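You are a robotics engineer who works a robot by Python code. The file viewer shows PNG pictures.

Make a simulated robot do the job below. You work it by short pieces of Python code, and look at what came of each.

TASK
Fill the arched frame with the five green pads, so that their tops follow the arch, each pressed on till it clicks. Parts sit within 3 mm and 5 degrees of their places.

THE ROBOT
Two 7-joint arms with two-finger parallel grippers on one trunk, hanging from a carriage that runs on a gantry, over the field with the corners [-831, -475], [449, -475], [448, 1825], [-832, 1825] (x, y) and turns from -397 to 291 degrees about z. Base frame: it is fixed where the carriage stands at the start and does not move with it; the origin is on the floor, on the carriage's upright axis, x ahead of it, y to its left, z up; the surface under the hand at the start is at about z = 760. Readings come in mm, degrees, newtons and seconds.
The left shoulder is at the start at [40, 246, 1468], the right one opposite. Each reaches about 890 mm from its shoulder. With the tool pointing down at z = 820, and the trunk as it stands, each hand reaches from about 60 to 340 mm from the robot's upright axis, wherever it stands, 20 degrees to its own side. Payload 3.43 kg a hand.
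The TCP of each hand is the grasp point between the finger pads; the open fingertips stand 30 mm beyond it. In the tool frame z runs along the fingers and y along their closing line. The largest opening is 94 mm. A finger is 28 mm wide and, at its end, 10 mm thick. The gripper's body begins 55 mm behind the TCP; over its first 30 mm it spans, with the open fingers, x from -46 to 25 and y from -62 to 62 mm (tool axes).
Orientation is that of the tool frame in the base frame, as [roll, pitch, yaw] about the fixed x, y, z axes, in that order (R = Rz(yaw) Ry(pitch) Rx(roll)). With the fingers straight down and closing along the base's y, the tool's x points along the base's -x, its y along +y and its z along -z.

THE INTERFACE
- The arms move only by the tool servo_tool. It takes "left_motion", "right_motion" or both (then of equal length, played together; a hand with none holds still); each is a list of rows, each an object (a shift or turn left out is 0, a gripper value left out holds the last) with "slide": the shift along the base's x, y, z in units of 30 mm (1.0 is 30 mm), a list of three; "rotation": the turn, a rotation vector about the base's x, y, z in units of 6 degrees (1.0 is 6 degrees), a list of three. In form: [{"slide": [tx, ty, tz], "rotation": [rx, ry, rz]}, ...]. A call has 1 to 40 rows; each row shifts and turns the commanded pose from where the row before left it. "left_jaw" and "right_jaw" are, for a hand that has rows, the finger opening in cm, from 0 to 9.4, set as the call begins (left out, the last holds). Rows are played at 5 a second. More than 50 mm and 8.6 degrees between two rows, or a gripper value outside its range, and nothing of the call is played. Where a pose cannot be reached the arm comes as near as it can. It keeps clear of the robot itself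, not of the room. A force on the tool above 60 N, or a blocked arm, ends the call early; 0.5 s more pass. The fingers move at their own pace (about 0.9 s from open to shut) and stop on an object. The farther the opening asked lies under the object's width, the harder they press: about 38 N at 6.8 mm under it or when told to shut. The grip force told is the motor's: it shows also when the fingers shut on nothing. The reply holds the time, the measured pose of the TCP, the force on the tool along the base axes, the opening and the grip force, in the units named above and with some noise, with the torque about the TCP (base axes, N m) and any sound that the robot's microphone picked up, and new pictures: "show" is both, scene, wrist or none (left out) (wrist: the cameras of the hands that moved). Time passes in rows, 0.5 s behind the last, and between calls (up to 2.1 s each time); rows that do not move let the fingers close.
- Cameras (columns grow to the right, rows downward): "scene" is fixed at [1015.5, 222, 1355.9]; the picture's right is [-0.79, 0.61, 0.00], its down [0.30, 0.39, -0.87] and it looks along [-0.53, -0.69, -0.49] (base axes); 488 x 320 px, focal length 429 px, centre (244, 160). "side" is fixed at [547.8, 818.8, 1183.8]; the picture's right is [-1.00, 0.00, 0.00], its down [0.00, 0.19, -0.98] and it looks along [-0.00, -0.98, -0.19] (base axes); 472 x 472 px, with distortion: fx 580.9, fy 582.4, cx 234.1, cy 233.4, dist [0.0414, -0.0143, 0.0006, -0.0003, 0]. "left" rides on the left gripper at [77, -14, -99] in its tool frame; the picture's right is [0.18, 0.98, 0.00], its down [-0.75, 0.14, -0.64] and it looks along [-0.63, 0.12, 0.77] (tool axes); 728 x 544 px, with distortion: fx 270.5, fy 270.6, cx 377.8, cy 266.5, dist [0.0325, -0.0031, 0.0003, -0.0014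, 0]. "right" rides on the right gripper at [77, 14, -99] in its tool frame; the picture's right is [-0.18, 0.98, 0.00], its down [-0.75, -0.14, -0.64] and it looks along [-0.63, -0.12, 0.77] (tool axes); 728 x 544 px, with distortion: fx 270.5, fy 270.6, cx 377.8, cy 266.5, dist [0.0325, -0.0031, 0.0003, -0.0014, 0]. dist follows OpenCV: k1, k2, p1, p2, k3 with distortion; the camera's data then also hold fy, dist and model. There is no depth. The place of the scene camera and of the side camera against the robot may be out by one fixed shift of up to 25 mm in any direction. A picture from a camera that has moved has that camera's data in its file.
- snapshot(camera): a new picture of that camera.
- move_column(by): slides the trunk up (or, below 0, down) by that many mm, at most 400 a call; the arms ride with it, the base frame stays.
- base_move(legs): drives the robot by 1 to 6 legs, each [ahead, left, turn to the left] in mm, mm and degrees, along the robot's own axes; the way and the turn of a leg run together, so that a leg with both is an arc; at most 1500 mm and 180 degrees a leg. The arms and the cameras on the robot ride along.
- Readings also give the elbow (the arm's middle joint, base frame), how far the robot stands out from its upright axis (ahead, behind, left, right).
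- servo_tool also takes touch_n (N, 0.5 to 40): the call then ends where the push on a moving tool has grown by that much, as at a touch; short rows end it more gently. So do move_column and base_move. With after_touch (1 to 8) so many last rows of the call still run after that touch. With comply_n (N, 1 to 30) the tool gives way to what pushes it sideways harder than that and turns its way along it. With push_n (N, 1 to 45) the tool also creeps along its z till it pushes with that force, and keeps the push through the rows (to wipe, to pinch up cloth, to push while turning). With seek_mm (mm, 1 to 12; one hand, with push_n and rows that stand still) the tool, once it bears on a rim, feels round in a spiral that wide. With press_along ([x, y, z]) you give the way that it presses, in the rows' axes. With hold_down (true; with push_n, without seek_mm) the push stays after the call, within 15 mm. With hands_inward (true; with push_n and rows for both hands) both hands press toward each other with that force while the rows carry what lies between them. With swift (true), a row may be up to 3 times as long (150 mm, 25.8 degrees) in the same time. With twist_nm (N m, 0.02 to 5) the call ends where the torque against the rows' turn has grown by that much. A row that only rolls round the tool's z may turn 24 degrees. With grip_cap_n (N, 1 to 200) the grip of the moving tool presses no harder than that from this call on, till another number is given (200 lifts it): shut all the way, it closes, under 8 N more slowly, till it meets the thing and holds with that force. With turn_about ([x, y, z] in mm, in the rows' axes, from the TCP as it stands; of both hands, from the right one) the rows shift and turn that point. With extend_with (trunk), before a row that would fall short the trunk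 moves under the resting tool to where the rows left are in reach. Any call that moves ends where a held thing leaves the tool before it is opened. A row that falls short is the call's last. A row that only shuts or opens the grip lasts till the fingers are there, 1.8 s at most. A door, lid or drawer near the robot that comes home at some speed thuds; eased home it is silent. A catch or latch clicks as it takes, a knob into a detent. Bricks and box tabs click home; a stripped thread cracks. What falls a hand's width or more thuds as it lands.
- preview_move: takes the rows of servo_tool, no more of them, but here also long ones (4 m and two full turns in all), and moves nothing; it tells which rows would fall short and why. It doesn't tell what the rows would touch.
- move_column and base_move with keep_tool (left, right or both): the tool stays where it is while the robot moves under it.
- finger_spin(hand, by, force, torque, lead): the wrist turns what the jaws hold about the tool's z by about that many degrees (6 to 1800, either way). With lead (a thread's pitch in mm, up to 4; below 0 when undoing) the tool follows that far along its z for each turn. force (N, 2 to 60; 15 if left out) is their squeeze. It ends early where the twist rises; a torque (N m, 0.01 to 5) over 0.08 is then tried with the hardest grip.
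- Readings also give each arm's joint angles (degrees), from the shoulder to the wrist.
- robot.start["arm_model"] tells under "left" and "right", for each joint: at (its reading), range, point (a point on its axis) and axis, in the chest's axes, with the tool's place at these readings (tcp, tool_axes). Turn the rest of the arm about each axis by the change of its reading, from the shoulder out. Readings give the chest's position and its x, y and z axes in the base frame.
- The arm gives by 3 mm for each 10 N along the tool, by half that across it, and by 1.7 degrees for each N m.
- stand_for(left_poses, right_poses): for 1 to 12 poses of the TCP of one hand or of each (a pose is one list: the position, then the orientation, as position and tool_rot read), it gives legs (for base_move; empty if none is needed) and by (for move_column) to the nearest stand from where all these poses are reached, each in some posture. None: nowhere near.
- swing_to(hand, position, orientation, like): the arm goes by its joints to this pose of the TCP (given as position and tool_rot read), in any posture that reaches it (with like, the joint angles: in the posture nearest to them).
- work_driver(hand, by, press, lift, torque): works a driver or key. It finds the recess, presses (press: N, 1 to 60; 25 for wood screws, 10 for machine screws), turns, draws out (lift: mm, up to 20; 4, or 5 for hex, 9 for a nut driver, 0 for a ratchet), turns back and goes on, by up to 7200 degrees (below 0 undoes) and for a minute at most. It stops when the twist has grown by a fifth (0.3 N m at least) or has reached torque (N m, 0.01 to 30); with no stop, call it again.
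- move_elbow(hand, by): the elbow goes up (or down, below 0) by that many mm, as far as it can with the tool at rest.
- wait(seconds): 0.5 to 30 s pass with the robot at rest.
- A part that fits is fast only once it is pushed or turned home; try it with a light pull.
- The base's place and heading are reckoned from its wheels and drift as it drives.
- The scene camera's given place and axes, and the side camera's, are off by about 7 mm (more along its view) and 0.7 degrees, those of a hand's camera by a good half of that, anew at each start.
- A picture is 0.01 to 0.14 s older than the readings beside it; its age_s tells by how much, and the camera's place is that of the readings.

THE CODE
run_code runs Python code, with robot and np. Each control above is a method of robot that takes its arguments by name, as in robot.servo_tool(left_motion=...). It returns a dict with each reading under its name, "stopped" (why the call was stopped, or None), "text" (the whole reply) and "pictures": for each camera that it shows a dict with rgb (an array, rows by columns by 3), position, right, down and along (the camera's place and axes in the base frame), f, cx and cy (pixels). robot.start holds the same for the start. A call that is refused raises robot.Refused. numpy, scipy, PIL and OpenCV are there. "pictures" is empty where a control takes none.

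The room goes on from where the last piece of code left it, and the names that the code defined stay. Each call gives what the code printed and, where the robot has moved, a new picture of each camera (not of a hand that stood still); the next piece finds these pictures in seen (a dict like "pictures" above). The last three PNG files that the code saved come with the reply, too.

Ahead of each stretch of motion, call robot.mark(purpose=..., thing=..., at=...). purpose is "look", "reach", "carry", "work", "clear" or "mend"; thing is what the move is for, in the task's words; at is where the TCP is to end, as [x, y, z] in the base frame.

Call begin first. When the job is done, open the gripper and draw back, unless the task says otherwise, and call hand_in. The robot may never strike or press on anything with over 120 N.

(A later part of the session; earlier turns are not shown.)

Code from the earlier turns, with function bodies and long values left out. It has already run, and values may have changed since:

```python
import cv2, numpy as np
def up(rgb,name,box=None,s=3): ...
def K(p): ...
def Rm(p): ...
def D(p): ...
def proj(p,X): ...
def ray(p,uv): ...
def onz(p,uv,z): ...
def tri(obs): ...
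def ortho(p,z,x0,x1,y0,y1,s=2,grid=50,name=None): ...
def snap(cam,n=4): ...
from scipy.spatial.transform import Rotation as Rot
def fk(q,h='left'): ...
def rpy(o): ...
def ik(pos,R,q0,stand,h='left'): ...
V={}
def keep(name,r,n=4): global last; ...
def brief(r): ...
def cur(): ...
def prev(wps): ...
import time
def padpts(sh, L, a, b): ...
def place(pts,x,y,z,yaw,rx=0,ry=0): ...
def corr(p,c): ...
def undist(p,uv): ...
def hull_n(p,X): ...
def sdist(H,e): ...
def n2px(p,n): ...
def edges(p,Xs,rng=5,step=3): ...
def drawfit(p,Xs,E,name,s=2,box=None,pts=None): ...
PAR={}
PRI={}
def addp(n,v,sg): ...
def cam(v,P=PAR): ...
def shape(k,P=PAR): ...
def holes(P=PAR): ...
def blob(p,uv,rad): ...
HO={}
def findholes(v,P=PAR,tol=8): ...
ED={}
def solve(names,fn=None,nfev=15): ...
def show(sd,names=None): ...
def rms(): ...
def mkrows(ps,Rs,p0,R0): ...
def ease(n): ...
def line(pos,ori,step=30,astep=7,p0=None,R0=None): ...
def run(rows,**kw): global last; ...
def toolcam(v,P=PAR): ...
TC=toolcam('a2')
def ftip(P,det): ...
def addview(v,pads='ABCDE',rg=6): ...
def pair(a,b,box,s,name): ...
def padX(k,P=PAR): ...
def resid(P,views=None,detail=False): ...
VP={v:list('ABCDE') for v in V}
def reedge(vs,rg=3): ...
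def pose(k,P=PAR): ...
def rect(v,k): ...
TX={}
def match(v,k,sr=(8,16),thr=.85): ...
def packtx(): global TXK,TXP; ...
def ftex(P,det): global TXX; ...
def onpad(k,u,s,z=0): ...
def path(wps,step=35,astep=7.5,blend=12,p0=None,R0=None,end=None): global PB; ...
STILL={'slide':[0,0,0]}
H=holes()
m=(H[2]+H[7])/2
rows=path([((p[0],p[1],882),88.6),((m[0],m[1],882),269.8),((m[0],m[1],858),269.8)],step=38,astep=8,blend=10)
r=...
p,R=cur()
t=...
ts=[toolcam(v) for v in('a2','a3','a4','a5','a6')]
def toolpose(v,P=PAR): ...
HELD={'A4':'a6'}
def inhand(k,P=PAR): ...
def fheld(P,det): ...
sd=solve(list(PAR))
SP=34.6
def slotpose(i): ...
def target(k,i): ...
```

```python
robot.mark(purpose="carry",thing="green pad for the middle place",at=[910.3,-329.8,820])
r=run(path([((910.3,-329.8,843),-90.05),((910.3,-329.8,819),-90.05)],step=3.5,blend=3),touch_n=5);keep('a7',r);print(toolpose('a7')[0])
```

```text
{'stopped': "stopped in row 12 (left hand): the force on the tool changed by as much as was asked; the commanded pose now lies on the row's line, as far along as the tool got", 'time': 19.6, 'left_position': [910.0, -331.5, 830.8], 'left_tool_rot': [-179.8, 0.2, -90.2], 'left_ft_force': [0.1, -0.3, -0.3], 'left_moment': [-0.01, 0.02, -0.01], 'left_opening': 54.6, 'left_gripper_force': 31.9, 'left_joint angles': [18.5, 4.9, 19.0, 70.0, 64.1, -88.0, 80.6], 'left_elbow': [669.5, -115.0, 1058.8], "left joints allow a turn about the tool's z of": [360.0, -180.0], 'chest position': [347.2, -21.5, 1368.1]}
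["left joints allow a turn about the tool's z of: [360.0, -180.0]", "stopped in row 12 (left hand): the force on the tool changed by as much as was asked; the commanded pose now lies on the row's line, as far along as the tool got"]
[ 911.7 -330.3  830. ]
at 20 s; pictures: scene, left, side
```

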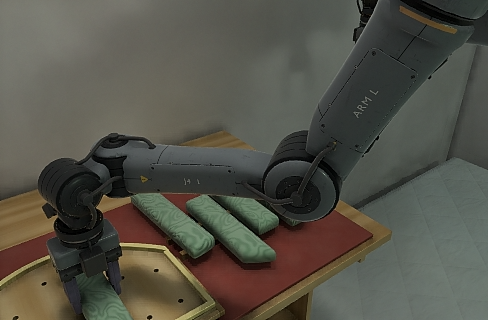

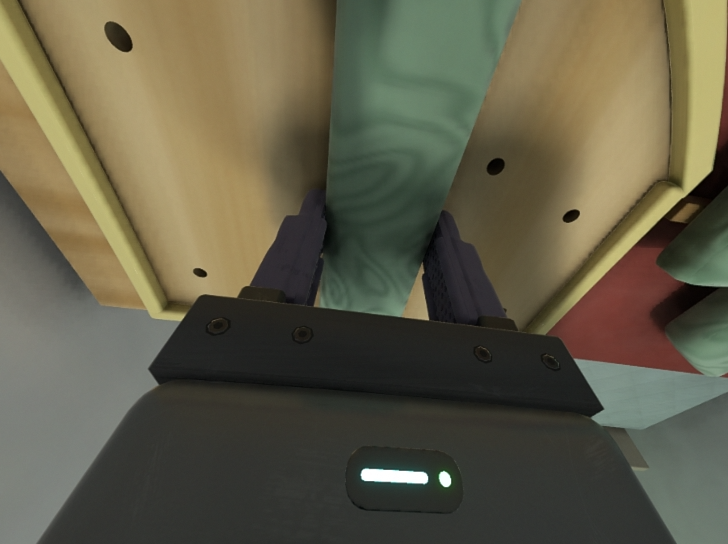

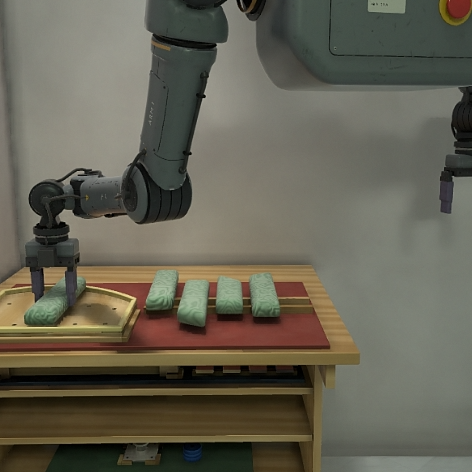

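```python
def locate(v,tol=12,verbose=True):
    # true camera pose of view v from the holes that it shows
    if 'v_'+v not in PAR: addp('v_'+v,[0]*6,[1,1,1,.15,.15,.15])
    HO[v]=findholes(v,tol=tol)
    if HO[v]:
        ii=list(HO[v]);U=np.array([HO[v][i] for i in ii]);f=lambda P:(proj(cam(v,P),holes(P)[ii])-U).ravel()/.2
        solve(['v_'+v],f)
        if verbose: print('holes',ii,'res',np.round(f(PAR)*.2,2).tolist(),'corr',np.round(PAR['v_'+v],2).tolist())
def where(v,k,i):
    q,R=inhand(k);p,Rt=toolpose(v);Rp=Rt@R.T;t=p-Rp@q;H=holes()
    print('tool',np.round(p,2).tolist(),'near peg - hole',np.round(t+Rp@[0,-SP,0]-H[i],2).tolist(),'far',np.round(t+Rp@[0,-SP-PAR['hd'][i],0]-H[i+5],2).tolist())
    return np.r_[t,Rot.from_matrix(Rp).as_euler('xyz',degrees=True)[[2,0,1]]]
print(V['a7']['position'],seen['left']['position'],robot.snapshot(camera='left')['pictures']['left']['position'])
locate('a7');q=where('a7','A4',2);addp('pA5',q,[3,3,3,1,2,1]);print(match('a7','A5'))
V['side4']=snap('side');drawfit(cam('side4'),{'A':padX('A5')},None,'a.png',12,(0,260,130,345))
```

```text
[ 925.3 -407.9  929.2] [ 925.3 -407.9  929.2] [ 925.3 -407.9  929.2]
holes [4, 5, 6, 9] res [0.1, 0.07, -0.03, -0.04, 0.0, 0.09, -0.0, -0.08] corr [1.64, -0.02, -0.24, 0.04, 0.02, 0.07]
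tool [910.11, -330.88, 830.05] near peg - hole [-0.0, -0.76, 9.76] far [-0.28, -0.76, 9.61]
(5, [-0.3, 0.1])
at 20 s; pictures: a.png
```

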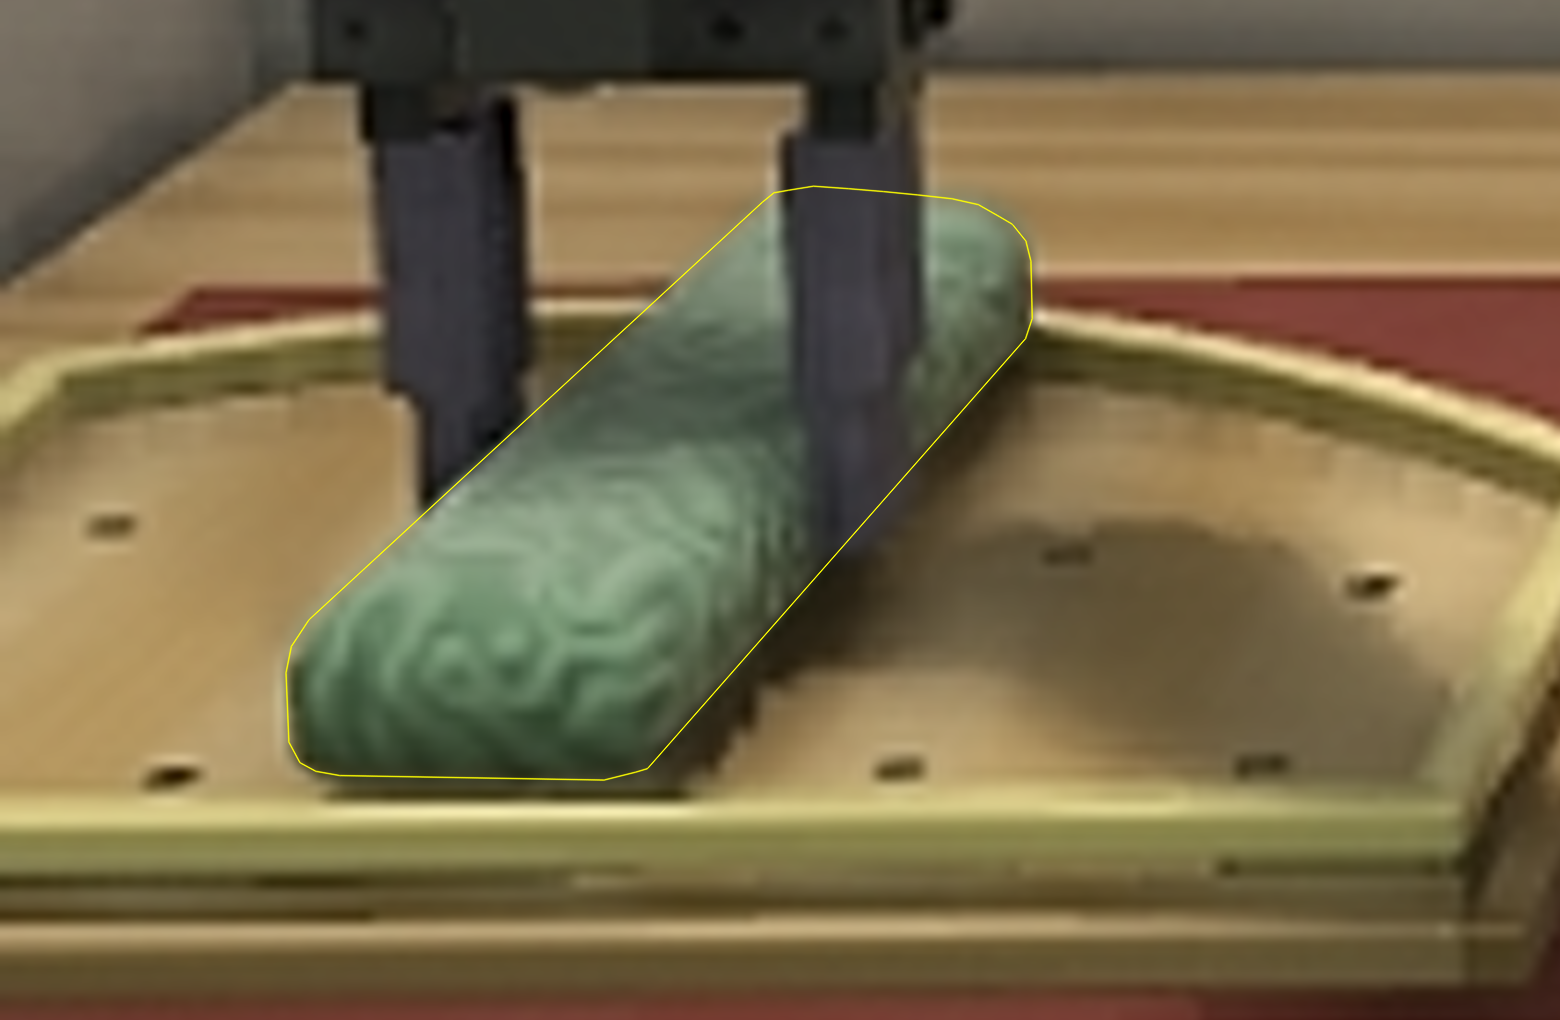

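```python
robot.mark(purpose="work",thing="green pad for the middle place",at=[910.3,-330.5,820])
r=run([{'slide':[0,.7/30,0]}]+[STILL]*6,push_n=30);keep('a8',r);locate('a8');q=where('a8','A4',2);addp('pA6',q,[3,3,3,1,2,1]);print(match('a8','A6',(8,24)))
```

```text
{'stopped': None, 'time': 21.1, 'left_position': [910.0, -329.4, 819.8], 'left_tool_rot': [179.9, 0.2, -90.2], 'left_ft_force': [-8.8, 10.2, 29.6], 'left_mean force': [-6.99, 7.91, 22.38], 'left_moment': [0.2, 0.25, -0.06], 'left_opening': 54.6, 'left_gripper_force': 32.4, 'left_joint angles': [19.4, 3.4, 22.3, 68.3, 62.0, -85.1, 80.2], 'left_elbow': [664.8, -120.0, 1062.5], "left joints allow a turn about the tool's z of": [360.0, -180.0], 'chest position': [349.2, -22.0, 1369.6]}
["left joints allow a turn about the tool's z of: [360.0, -180.0]", 'heard: snap']
holes [4, 5, 6, 9] res [0.09, 0.04, 0.02, 0.0, -0.06, 0.02, -0.02, -0.02] corr [-0.38, 0.51, 0.16, 0.0, 0.04, -0.08]
tool [910.66, -329.37, 819.62] near peg - hole [0.38, 0.67, -0.83] far [0.14, 0.67, -0.67]
(5, [-0.1, 0.1])
at 21 s; pictures: scene, left, side
```

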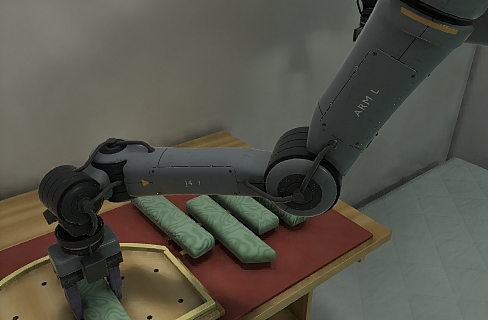

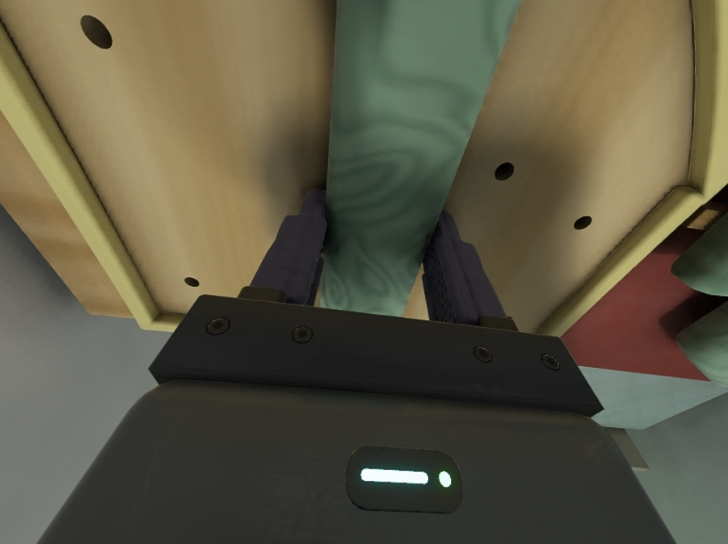

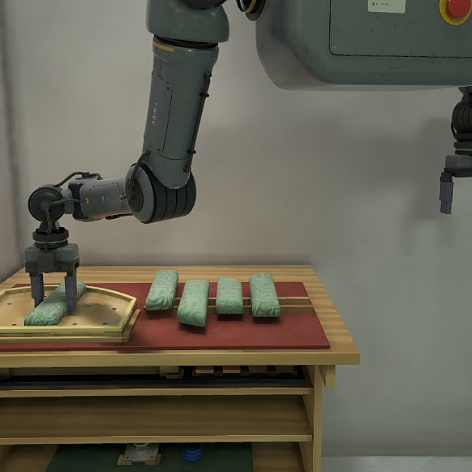

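```python
robot.mark(purpose="work",thing="green pad in the middle place",at=[910,-329.4,822])
r=run([{'slide':[0,0,2.2/30]}]+[STILL]*2);keep('a9',r);locate('a9');q=where('a9','A4',2)
```

```text
{'stopped': None, 'time': 21.8, 'left_position': [910.0, -329.4, 819.8], 'left_tool_rot': [179.9, 0.2, -90.2], 'left_ft_force': [-6.6, 6.8, 19.3], 'left_mean force': [-7.28, 6.52, 19.26], 'left_moment': [0.08, 0.14, -0.01], 'left_opening': 54.6, 'left_gripper_force': 32.7, 'left_joint angles': [19.4, 3.4, 22.3, 68.3, 62.1, -85.2, 80.1], 'left_elbow': [664.8, -120.0, 1062.5], "left joints allow a turn about the tool's z of": [360.0, -180.0], 'chest position': [349.1, -22.2, 1369.6]}
["left joints allow a turn about the tool's z of: [360.0, -180.0]"]
holes [4, 5, 6, 9] res [0.11, 0.05, 0.02, 0.0, -0.07, 0.02, -0.02, -0.04] corr [-0.37, 0.5, 0.15, 0.0, 0.03, -0.09]
tool [910.65, -329.37, 819.63] near peg - hole [0.36, 0.67, -0.8] far [0.13, 0.67, -0.67]
at 22 s; pictures: scene, side
```

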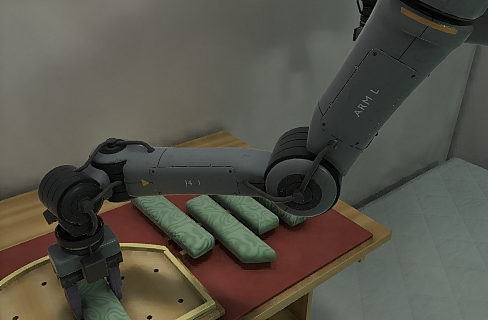

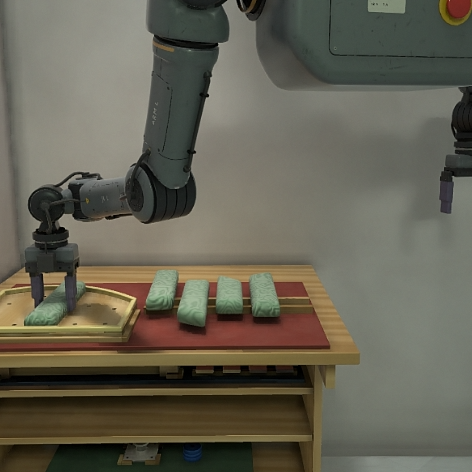

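```python
r=run([{'slide':[0,0,3/30]}]*2+[STILL]*2);keep('a9',r);locate('a9');q=where('a9','A4',2)
```

```text
{'stopped': None, 'time': 22.7, 'left_position': [910.0, -329.4, 819.9], 'left_tool_rot': [179.9, 0.2, -90.2], 'left_ft_force': [1.7, 0.5, -1.2], 'left_mean force': [0.45, 0.98, -0.13], 'left_moment': [0.06, 0.05, 0.0], 'left_opening': 54.6, 'left_gripper_force': 32.7, 'left_joint angles': [19.3, 3.4, 22.2, 68.4, 62.2, -85.2, 80.1], 'left_elbow': [664.4, -121.0, 1060.0], "left joints allow a turn about the tool's z of": [360.0, -180.0], 'chest position': [349.2, -22.4, 1369.4]}
["left joints allow a turn about the tool's z of: [360.0, -180.0]"]
holes [4, 5, 6, 9] res [0.08, 0.05, 0.04, -0.01, -0.1, 0.03, -0.01, -0.03] corr [-0.43, 0.47, 0.13, -0.01, 0.04, -0.09]
tool [910.61, -329.38, 819.63] near peg - hole [0.33, 0.67, -0.78] far [0.11, 0.67, -0.68]
at 23 s; pictures: scene, side
```

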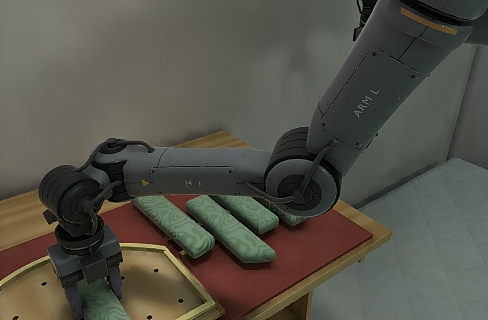

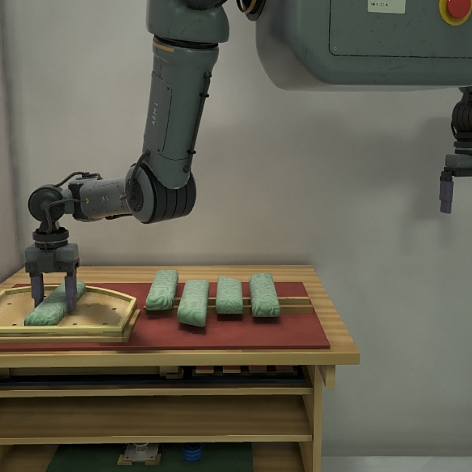

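```python
r=run([{'slide':[0,0,2/30]}]+[STILL]*2);keep('a9',r);locate('a9');q=where('a9','A4',2)
```

```text
{'stopped': None, 'time': 23.4, 'left_position': [909.7, -329.7, 820.0], 'left_tool_rot': [179.9, 0.2, -90.1], 'left_ft_force': [-0.6, -0.8, -6.8], 'left_mean force': [1.3, -0.6, -5.95], 'left_moment': [0.17, 0.08, 0.08], 'left_opening': 54.6, 'left_gripper_force': 32.6, 'left_joint angles': [19.3, 3.4, 22.2, 68.5, 62.3, -85.2, 80.0], 'left_elbow': [665.5, -119.9, 1060.5], "left joints allow a turn about the tool's z of": [360.0, -180.0], 'chest position': [348.7, -22.4, 1369.5]}
["left joints allow a turn about the tool's z of: [360.0, -180.0]"]
holes [4, 5, 6, 9] res [0.12, 0.07, -0.02, -0.02, -0.02, 0.06, -0.02, -0.05] corr [0.2, 0.76, 0.02, 0.01, -0.02, -0.05]
tool [910.69, -329.4, 819.65] near peg - hole [0.37, 0.66, -0.74] far [0.17, 0.66, -0.7]
at 23 s; pictures: scene, side
```

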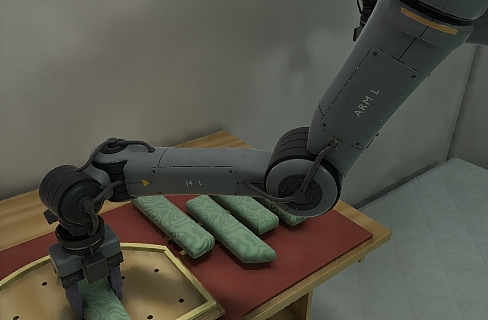

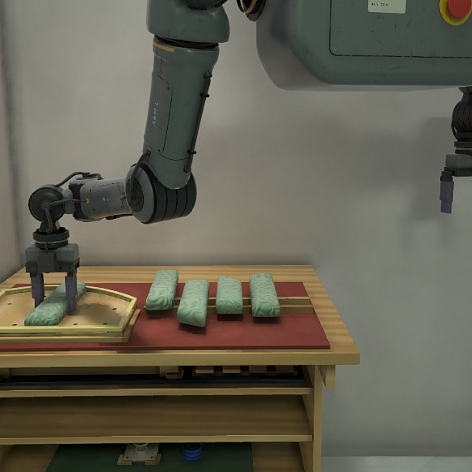

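```python
SP=35.1
p,R=cur();robot.mark(purpose="clear",thing="green pad in the middle place",at=[910,-330,862])
r=run([STILL]+line((910,-330,862),None,step=24,p0=p+[0,0,2],R0=R),left_jaw=6.4);keep('b0',r)
g=onpad('B',0,SP+65);print(g)
rows=path([((800,-345,872),-90-180*110/430),((g[0]+30,g[1]+3,872),-262),((g[0],g[1],860),-270.1)],step=42,astep=8.4,blend=10)
t=robot.preview_move(left_motion=rows)['text'];print(len(rows),t)
robot.mark(purpose="reach",thing="green pad for the far end place",at=[float(g[0]),float(g[1]),825.5])
r=run(rows+[STILL]);keep('b1',r)
addp('v_b1',[0]*6,[.8,.8,.8,.12,.12,.12]);VP['b1']=list('BCDE');print([match('b1',k,(12,40)) for k in 'BC'])
drawfit(cam('b1'),{k:padX(k) for k in VP['b1']},None,'a.png',2,(200,0,728,400));up(V['b0']['rgb'],'b.png',(0,0,728,400),2)
```

```text
{'stopped': None, 'time': 25.8, 'left_position': [911.1, -330.2, 861.5], 'left_tool_rot': [-180.0, 0.2, -90.1], 'left_ft_force': [0.6, -0.5, -0.1], 'left_moment': [0.0, 0.02, 0.05], 'left_opening': 63.7, 'left_gripper_force': 0.0, 'left_joint angles': [16.3, 11.2, 9.8, 74.4, 70.3, -98.1, 81.4], 'left_elbow': [697.1, -92.8, 1058.4], "left joints allow a turn about the tool's z of": [360.0, -100.0], 'chest position': [348.3, -22.2, 1368.4]}
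["left joints allow a turn about the tool's z of: [360.0, -100.0]"]
[ 481.2 -388.2  783. ]
24 every row is in reach
{'stopped': None, 'time': 31.1, 'left_position': [480.9, -387.8, 860.2], 'left_tool_rot': [179.9, 0.0, 90.0], 'left_ft_force': [0.4, 0.6, -0.3], 'left_moment': [0.05, 0.01, 0.01], 'left_opening': 63.7, 'left_gripper_force': 0.0, 'left_joint angles': [3.6, -0.4, -35.7, 94.5, 12.3, -98.1, 8.0], 'left_elbow': [591.0, -47.0, 1030.4], "left joints allow a turn about the tool's z of": [160.0, -210.0], 'chest position': [348.4, -22.1, 1368.5]}
["left joints allow a turn about the tool's z of: [160.0, -210.0]"]
[(10, [-0.4, 0.7]), (5, [-0.6, 0.7])]
at 31 s; pictures: scene, left, side, a.png, b.png
```

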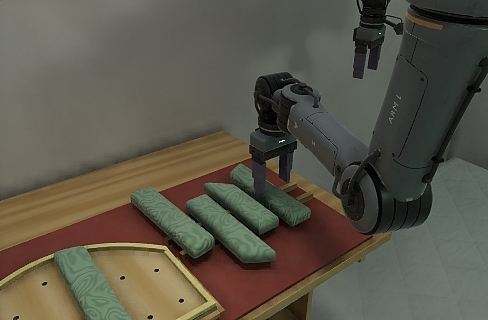

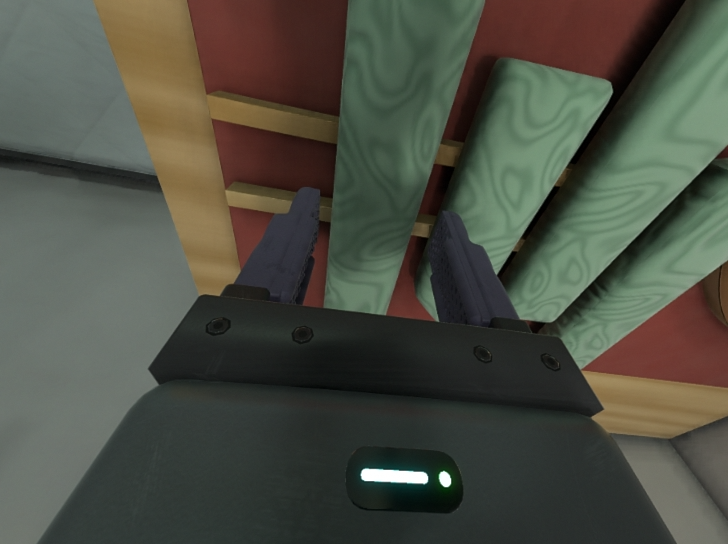

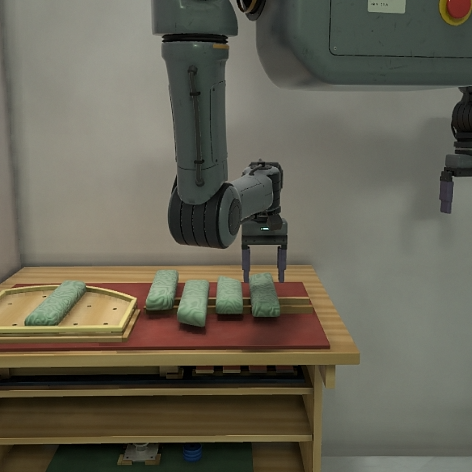

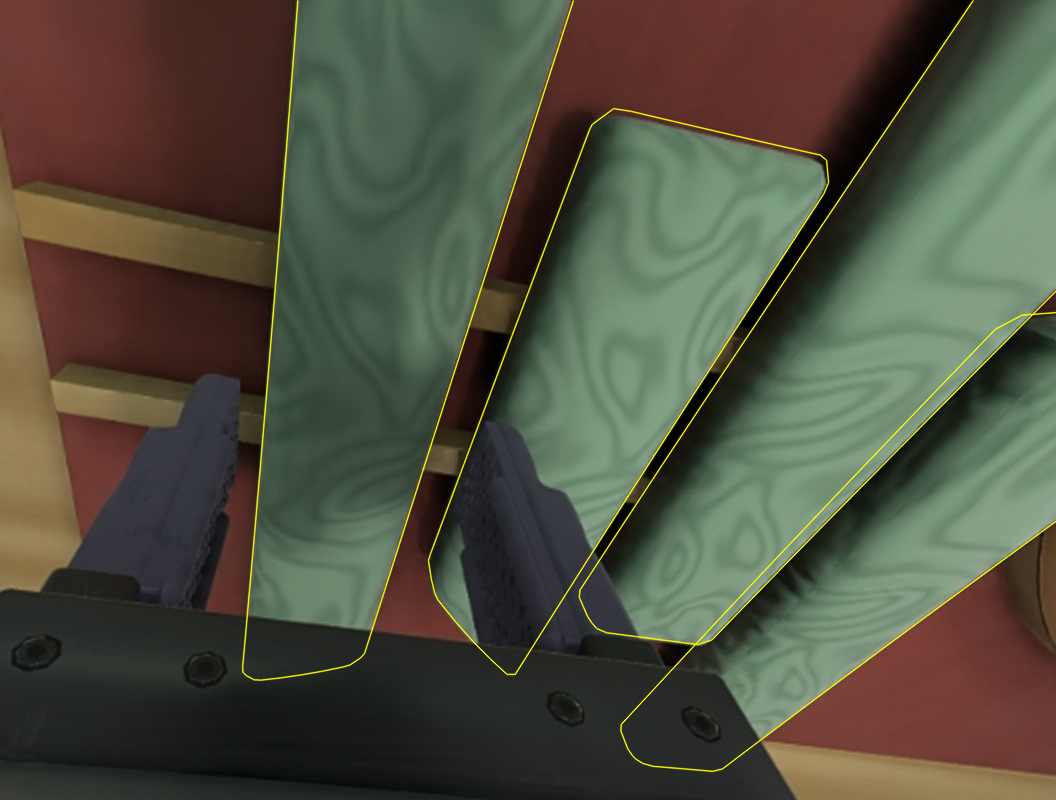

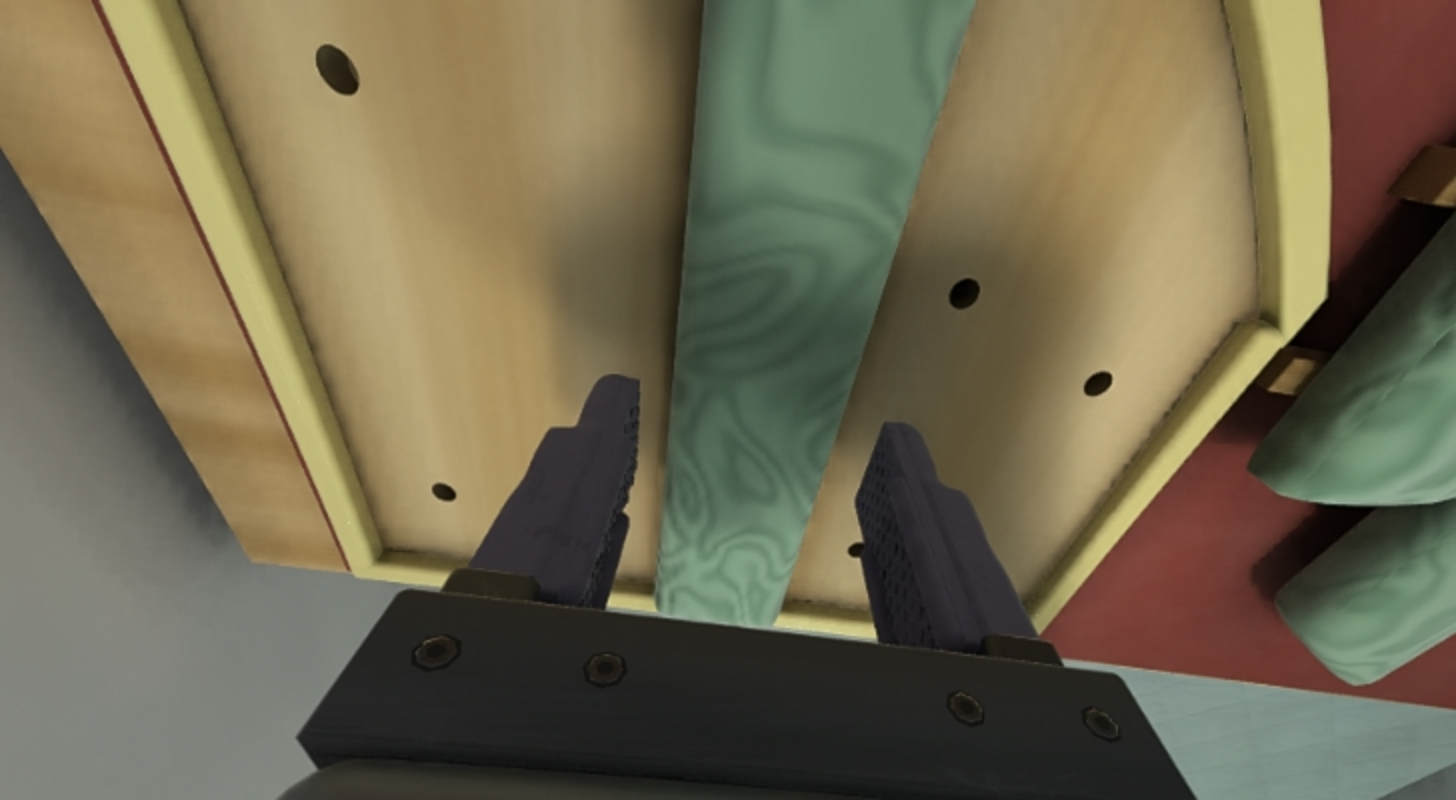

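```python
r=run(path([((481.2,-388.3,825.7),89.9)],step=14,blend=1));keep('b2',r)
r=run([STILL],left_jaw=4.6);keep('b3',r)
H=holes();m=(H[4]+H[9])/2;print(m);p,_=cur()
rows=path([((p[0],p[1],888),90),((m[0],m[1],888),90),((m[0],m[1],850),89.97)],step=38,astep=8,blend=10)
t=robot.preview_move(left_motion=rows)['text'];print(len(rows),t)
if 50<r['left_opening']<58 and t.startswith('every'):
    robot.mark(purpose="carry",thing="green pad for the far end place",at=[float(m[0]),float(m[1]),826])
    r=run(rows+[STILL]);keep('b4',r)
```

```text
{'stopped': None, 'time': 32.3, 'left_position': [481.3, -388.5, 823.7], 'left_tool_rot': [179.9, -0.1, 90.1], 'left_ft_force': [-0.5, -0.4, 0.4], 'left_moment': [-0.01, 0.0, -0.01], 'left_opening': 63.7, 'left_gripper_force': 0.1, 'left_joint angles': [3.0, -1.3, -34.7, 89.1, 11.9, -92.5, 7.5], 'left_elbow': [580.5, -43.0, 1033.5], "left joints allow a turn about the tool's z of": [260.0, -150.0], 'chest position': [348.3, -22.1, 1368.5]}
["left joints allow a turn about the tool's z of: [260.0, -150.0]"]
{'stopped': None, 'time': 33.0, 'left_position': [481.3, -388.4, 823.6], 'left_tool_rot': [179.9, -0.1, 90.1], 'left_ft_force': [-0.2, -0.5, 0.8], 'left_mean force': [0.32, 0.21, 0.19], 'left_moment': [-0.02, 0.01, 0.02], 'left_opening': 54.6, 'left_gripper_force': 34.7, 'left_joint angles': [2.9, -1.3, -34.7, 89.1, 11.9, -92.5, 7.5], 'left_elbow': [580.5, -43.0, 1033.5], "left joints allow a turn about the tool's z of": [260.0, -150.0], 'chest position': [348.3, -22.1, 1368.5]}
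["left joints allow a turn about the tool's z of: [260.0, -150.0]"]
[1026.4 -321.2  783.6]
19 left hand would fall short: row 7, 8, 9, 10, 11, 12, 13, 14, 15, 16, 17 (row 7: the arm would meet the robot's body; short by 39.0 mm and 0.0 degrees; another posture of the arm reaches the last pose; with extend_with the robot looks for a place from which the rows are in reach)
at 33 s; pictures: scene, left, side
```

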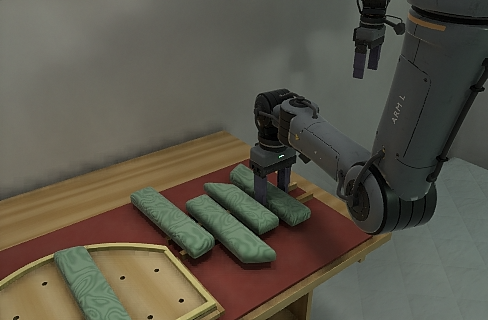

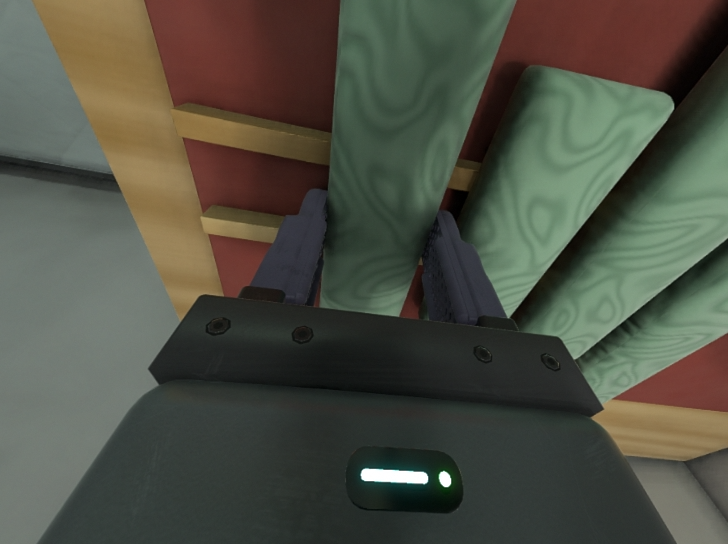

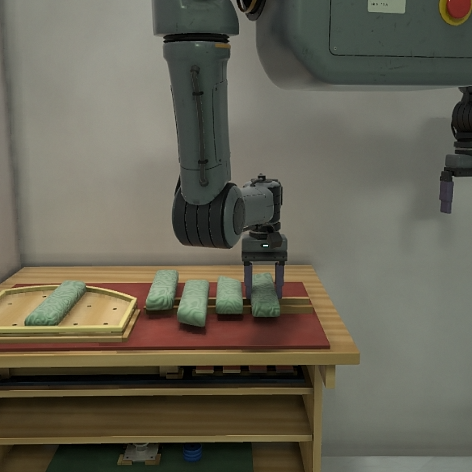

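```python
def tryp(wps,**kw):
    rows=path(wps,**kw);t=robot.preview_move(left_motion=rows)['text'];print(len(rows),t[:200]);return rows,t.startswith('every')
for z,ym,st in [(880,-365,38),(880,-365,26),(880,-400,38),(880,-440,38),(886,-440,38)]:
    print(z,ym,st,end=' ');tryp([((p[0],p[1],z),90),((720,ym,z),90),((m[0],m[1],z),90),((m[0],m[1],850),89.97)],step=st,astep=8,blend=10)
```

```text
880 -365 38 19 left hand would fall short: row 7, 8, 9, 10, 11, 12, 13, 14, 15, 16, 17 (row 7: the arm would meet the robot's body; short by 13.0 mm and 0.0 degrees; another posture of the arm reaches the last pose;
880 -365 26 26 left hand would fall short: row 10, 11, 12, 13, 14, 15, 16, 17, 18, 19, 20, 21, 22, 23, 24 (row 10: the arm would meet the robot's body; short by 23.0 mm and 0.0 degrees; another posture of the arm re
880 -400 38 19 left hand would fall short: row 8, 9, 10, 11, 12, 13, 14, 15, 16, 17 (row 8: the arm would meet the robot's body; short by 21.0 mm and 0.0 degrees; another posture of the arm reaches the last pose; wi
880 -440 38 19 every row is in reach
886 -440 38 20 left hand would fall short: row 11, 12, 13, 14, 15, 16, 17 (row 11: the arm would meet the robot's body; short by 28.0 mm and 0.0 degrees; another posture of the arm reaches the last pose; with extend
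at 33 s; pictures: scene, side
```

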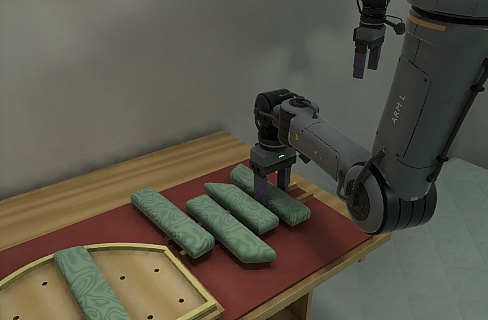

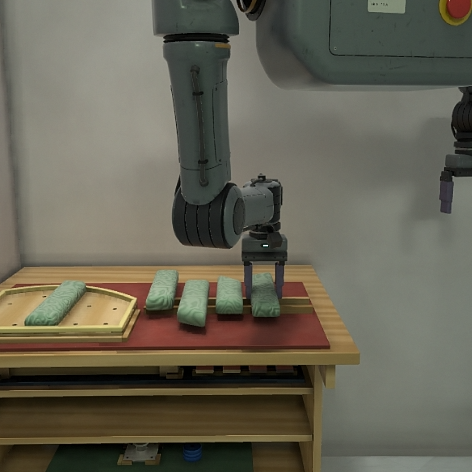

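```python
def wb(z): return [((p[0],p[1],z),90),((660,-440,z),90),((820,-415,z),90),((m[0],m[1],z),90),((m[0],m[1],849),89.97)]
tryp(wb(886),step=38,astep=8,blend=10)
rows,ok=tryp(wb(881),step=38,astep=8,blend=10);print(PB[:4],PB[-5:])
if ok:
    robot.mark(purpose="carry",thing="green pad for the far end place",at=[float(m[0]),float(m[1]),824])
    r=run(rows+[STILL]);keep('b4',r)
```

```text
20 every row is in reach
20 every row is in reach
[[ 481.3 -388.4  835.7   90.1]
 [ 481.4 -388.4  859.8   90. ]
 [ 501.6 -394.3  880.9   90. ]
 [ 536.4 -404.3  881.    90. ]] [[ 951.1 -355.4  881.    90. ]
 [ 984.  -340.5  881.    90. ]
 [1016.9 -325.5  880.1   90. ]
 [1026.3 -321.2  861.1   90. ]
 [1026.4 -321.2  849.    90. ]]
{'stopped': None, 'time': 37.4, 'left_position': [1025.7, -321.6, 851.5], 'left_tool_rot': [-179.8, -0.3, 89.9], 'left_ft_force': [0.0, 0.1, -0.5], 'left_moment': [0.03, -0.02, 0.02], 'left_opening': 54.6, 'left_gripper_force': 34.9, 'left_joint angles': [21.7, 16.6, 35.1, 61.7, -11.0, -89.0, -43.2], 'left_elbow': [744.2, -98.7, 1080.7], "left joints allow a turn about the tool's z of": [210.0, -360.0], 'chest position': [348.1, -22.0, 1368.6]}
["left joints allow a turn about the tool's z of: [210.0, -360.0]"]
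at 37 s; pictures: scene, left, side
```

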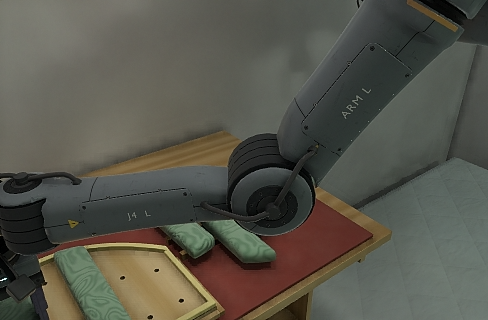

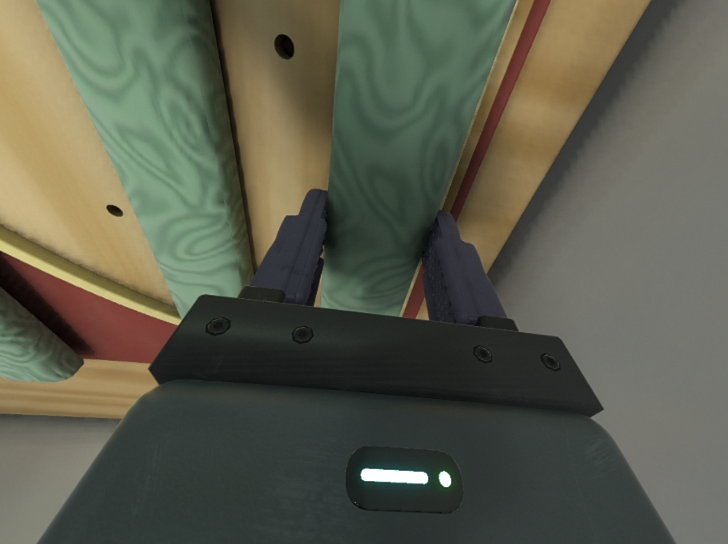

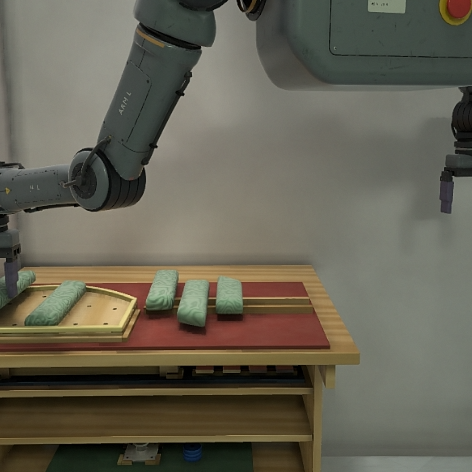

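```python
t,Rs=slotpose(2);addp('pA7',[t[0],t[1],783,0,0,0],[3,3,3,1,1,.3])
p,R=cur();addp('pB2',[p[0],p[1]+100,p[2]-40.6,0,0,0],[10,10,10,3,3,3])
V['side5']=snap('side');V['scene5']=snap('scene')
for v in('b0','b4'):locate(v)
addp('v_b2',[0]*6,[.8,.8,.8,.12,.12,.12])
VP.update(b0=['A7','D','E'],b4=['A7','B2','E'],side5=['A7','B2','C','D','E'],scene5=['A7'],b2=list('BCDE'))
print([match(v,k,(12,24)) for v,k in[('b0','A7'),('b4','A7'),('b4','B2'),('b2','B'),('b2','C')]]);packtx();HELD['B2']='b4'
solve(['pA7','pB2','v_b4','v_b2','v_b1']);reedge(['b0','b1','b2','b4','side5','scene5'],4)
print([match(v,k) for v,k in[('b0','A7'),('b4','A7'),('b4','B2'),('b2','B'),('b2','C')]]);packtx()
for v in('a0','a1','a2','a3','a4'):PRI['v_'+v]=(np.zeros(6),np.array([.8,.8,.8,.1,.1,.1]))
for n in('pA5','pA6'):PAR.pop(n)
for a in TX:
    for vk in list(TX[a]):
        if vk[1] in('A5','A6'):TX[a].pop(vk)
packtx();t0=time.time();sd=solve(list(PAR),nfev=6);print(time.time()-t0);show(sd,['sh','z0','pA7','pB2','pC','pD','pE','tE','cl','F','hd','v_b4']);print(fheld(PAR,{}),inhand('B2')[0],slotpose(2)[0])
where('b4','B2',4)
drawfit(cam('b4'),{k:padX(k) for k in VP['b4']},ED['b4'],'a.png',2,(0,0,728,400),holes())
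```

```text
holes [4, 5, 6, 9] res [0.02, 0.05, -0.05, 0.02, 0.0, -0.01, 0.02, -0.06] corr [0.29, -1.05, -0.05, 0.05, -0.08, 0.09]
holes [3, 6] res [0.02, -0.01, -0.0, 0.02] corr [0.95, -0.07, -0.21, -0.0, 0.04, 0.01]
[(8, [-0.4, 0.2]), (8, [-0.3, 1.0]), (8, [-0.3, -0.3]), (8, [-1.0, 0.7]), (5, [-1.6, 0.6])]
[(8, [-0.1, 0.2]), (8, [0.4, 0.3]), (8, [-0.3, -0.3]), (8, [-0.3, -0.2]), (5, [-0.6, -0.2])]
7.310819864273071
sh [55.93, 29.81, 14.72, 13.39, 3.98, 5.8, 3.73] +- [0.14, 0.64, 0.66, 0.43, 1.16, 0.88, 0.18]
z0 [783.07] +- [1.0]
pA7 [910.94, -221.52, 783.26, -0.11, 0.01, -0.25] +- [0.46, 0.52, 1.05, 0.1, 0.15, 0.25]
pB2 [1026.28, -221.69, 810.16, -0.35, 0.2, 0.04] +- [0.53, 0.57, 1.18, 0.12, 0.32, 0.38]
pC [554.94, -308.09, 0.02] +- [0.39, 0.32, 0.13]
pD [629.14, -476.78, 180.07] +- [0.5, 0.45, 0.15]
pE [710.55, -586.61, 182.61] +- [0.55, 0.67, 0.15]
tE [1.88] +- [0.11]
cl [0.17, 0.16, -0.65, -0.47, -0.18, 0.15] +- [0.2, 0.6, 0.82, 0.06, 0.06, 0.06]
F [794.89, -256.19, 783.76, -0.02, 57.92] +- [0.36, 0.42, 0.94, 0.08, 0.08]
hd [90.16, 110.11, 154.95, 179.88, 129.87] +- [0.29, 0.27, 0.33, 0.36, 0.23]
v_b4 [1.09, 0.07, -0.2, -0.01, 0.02, 0.01] +- [0.56, 0.63, 0.6, 0.11, 0.09, 0.08]
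[-0.  -0.3  2.5 -0.4  1.1 -0.2] [ -0.1 -98.8  41.6] [ 910.7 -221.1  783.8]
tool [1025.64, -320.63, 851.41] near peg - hole [-0.5, -0.53, 26.28] far [-1.26, -0.53, 25.82]
at 37 s; pictures: a.png
```

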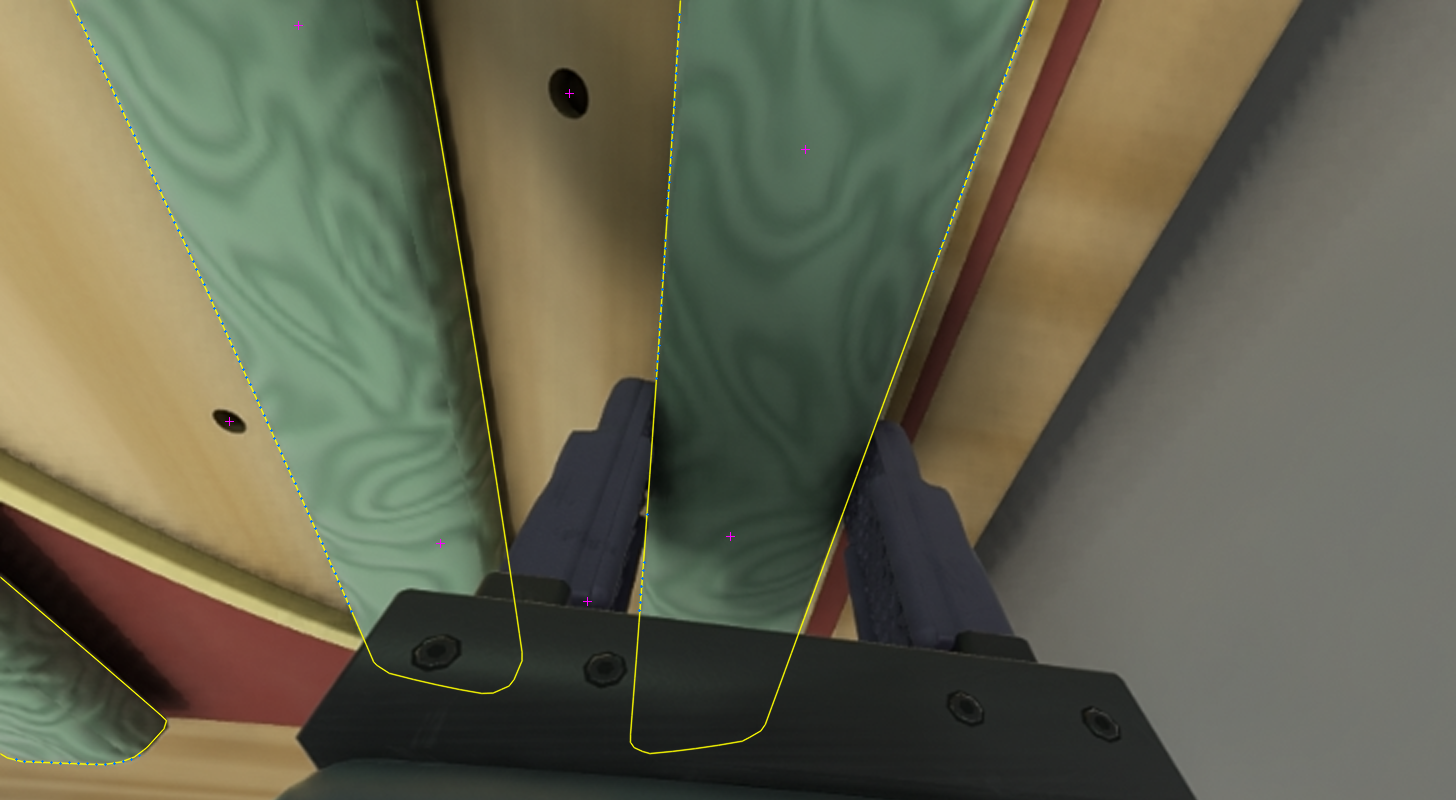

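```python
SP=34.9
def down(dx,dy,dyaw,dz,n,rot=(0,0)):
    rows=[{'slide':[0,0,-dz/n/30]} for i in range(n)]
    for i in(0,1): rows[i]={'slide':[dx/60,dy/60,-dz/n/30],'rotation':[rot[0]/12,rot[1]/12,dyaw/12]}
    return rows
def err(q,i):
    t=q[:3];Rp=rpy([q[4],q[5],q[3]]);H=holes();return np.array([t+Rp@[0,-SP,0]-H[i],t+Rp@[0,-SP-PAR['hd'][i],0]-H[i+5]])
r=run(down(.9,.3,.25,24,7),touch_n=5);keep('b5',r);locate('b5');q=where('b5','B2',4);e=err(q,4)
if abs(e[:,:2]).max()<1.6 and e[:,2].max()<12:
    robot.mark(purpose="work",thing="green pad for the far end place",at=[1026.5,-321,825])
    r=run([STILL]*7,push_n=30);keep('b6',r);locate('b6');q=where('b6','B2',4)
```

```text
{'stopped': None, 'time': 39.3, 'left_position': [1026.1, -320.9, 827.2], 'left_tool_rot': [-179.7, 0.1, 90.1], 'left_ft_force': [-1.1, 0.1, -0.4], 'left_moment': [0.01, 0.01, 0.01], 'left_opening': 54.6, 'left_gripper_force': 34.6, 'left_joint angles': [22.2, 17.4, 34.5, 56.5, -10.6, -84.4, -43.2], 'left_elbow': [748.1, -101.8, 1082.9], "left joints allow a turn about the tool's z of": [270.0, -360.0], 'chest position': [348.3, -22.2, 1368.5]}
["left joints allow a turn about the tool's z of: [270.0, -360.0]"]
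holes [3, 6] res [0.02, -0.02, -0.02, 0.05] corr [0.74, 0.32, -1.1, -0.03, -0.03, -0.06]
tool [1026.94, -321.08, 826.63] near peg - hole [0.39, -1.17, 0.89] far [0.19, -1.17, 1.65]
{'stopped': None, 'time': 40.9, 'left_position': [1025.8, -322.3, 825.8], 'left_tool_rot': [179.7, -0.1, 90.3], 'left_ft_force': [-13.0, 5.8, 28.5], 'left_mean force': [-11.19, 5.54, 24.51], 'left_moment': [0.27, -0.18, 0.11], 'left_opening': 54.7, 'left_gripper_force': 34.2, 'left_joint angles': [22.1, 17.5, 33.8, 56.2, -10.3, -83.9, -42.7], 'left_elbow': [747.4, -99.9, 1082.3], "left joints allow a turn about the tool's z of": [270.0, -360.0], 'chest position': [348.4, -22.0, 1368.6]}
["left joints allow a turn about the tool's z of: [270.0, -360.0]", 'heard: snap']
holes [3, 6] res [0.01, 0.01, -0.01, -0.01] corr [0.31, 0.54, 0.31, -0.05, -0.03, 0.03]
tool [1026.97, -321.36, 825.58] near peg - hole [0.65, -1.29, 0.09] far [1.03, -1.29, 0.35]
at 41 s; pictures: scene, left, side
```

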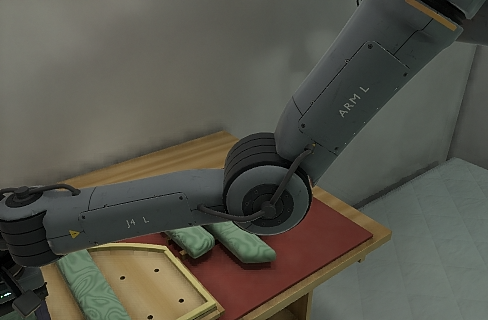

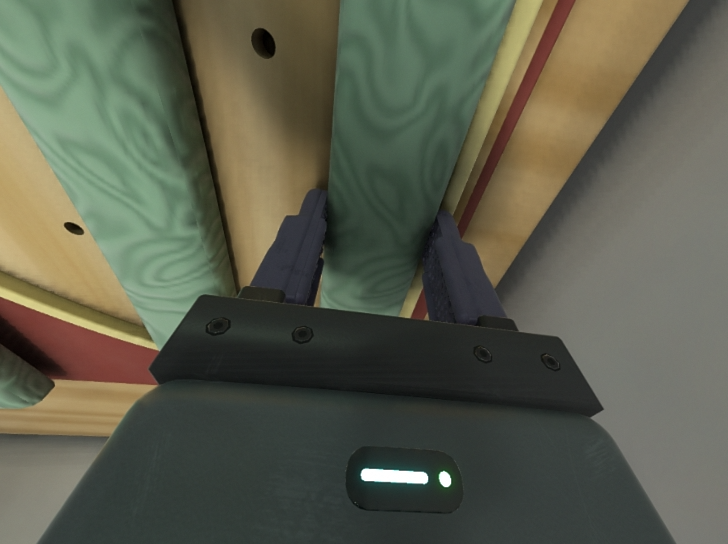

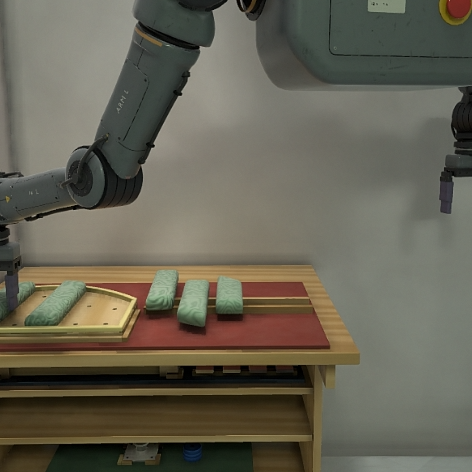

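```python
robot.mark(purpose="work",thing="green pad in the far end place",at=[1026,-322,827])
r=run([{'slide':[0,0,d/30]} for d in(4,4,2)]+[STILL]*2);keep('b7',r);locate('b7');q=where('b7','B2',4)
addp('pB3',q,[3,3,3,1,1,.3]);print(match('b7','B3'))
```

```text
{'stopped': None, 'time': 42.0, 'left_position': [1026.2, -322.2, 826.2], 'left_tool_rot': [-179.7, 0.2, 90.3], 'left_ft_force': [-2.1, -1.2, 5.2], 'left_mean force': [-2.27, -1.2, 4.13], 'left_moment': [0.03, -0.02, -0.01], 'left_opening': 54.7, 'left_gripper_force': 33.5, 'left_joint angles': [22.3, 17.5, 34.5, 55.9, -10.7, -84.2, -43.0], 'left_elbow': [750.3, -100.7, 1086.1], "left joints allow a turn about the tool's z of": [270.0, -360.0], 'chest position': [348.4, -22.4, 1368.5]}
["left joints allow a turn about the tool's z of: [270.0, -360.0]", 'heard: pop']
holes [3, 6] res [-0.0, -0.01, -0.0, 0.01] corr [-0.25, 0.03, -0.53, 0.0, -0.03, -0.03]
tool [1027.3, -321.24, 826.04] near peg - hole [0.64, -1.28, 0.39] far [0.84, -1.28, 0.99]
(8, [-0.2, -0.2])
at 42 s; pictures: scene, side
```

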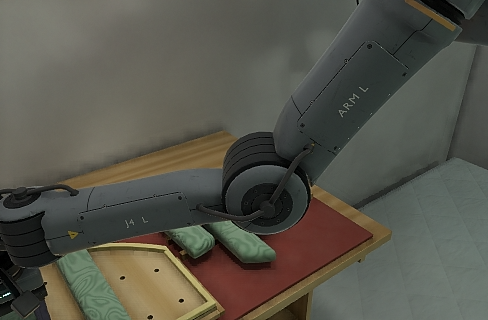

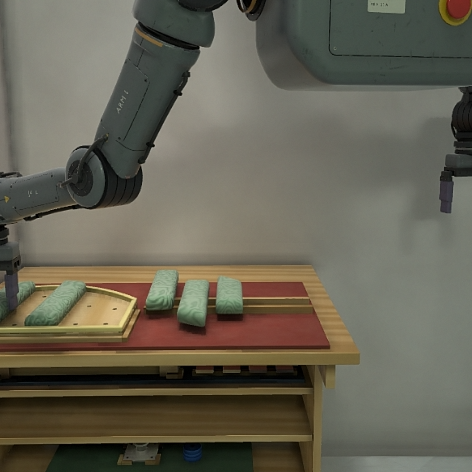

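```python
r=run([{'slide':[0,0,d/30]} for d in(2,2)]+[STILL]*2);keep('b8',r);locate('b8');q=where('b8','B2',4)
```

```text
{'stopped': None, 'time': 42.9, 'left_position': [1026.5, -320.0, 828.0], 'left_tool_rot': [-179.5, 0.1, 90.3], 'left_ft_force': [-0.2, 0.3, -0.3], 'left_mean force': [0.24, -0.14, -0.65], 'left_moment': [0.03, -0.03, 0.01], 'left_opening': 54.7, 'left_gripper_force': 34.3, 'left_joint angles': [22.3, 17.4, 34.6, 56.4, -10.7, -84.8, -43.0], 'left_elbow': [750.3, -100.7, 1086.1], "left joints allow a turn about the tool's z of": [270.0, -360.0], 'chest position': [348.2, -22.2, 1368.5]}
["left joints allow a turn about the tool's z of: [270.0, -360.0]"]
holes [3, 6] res [-0.0, -0.0, -0.0, 0.01] corr [-0.04, 0.39, -0.06, -0.03, -0.0, -0.03]
tool [1026.95, -320.48, 828.15] near peg - hole [0.08, -0.45, 2.6] far [0.45, -0.45, 2.98]
at 43 s; pictures: scene, side
```

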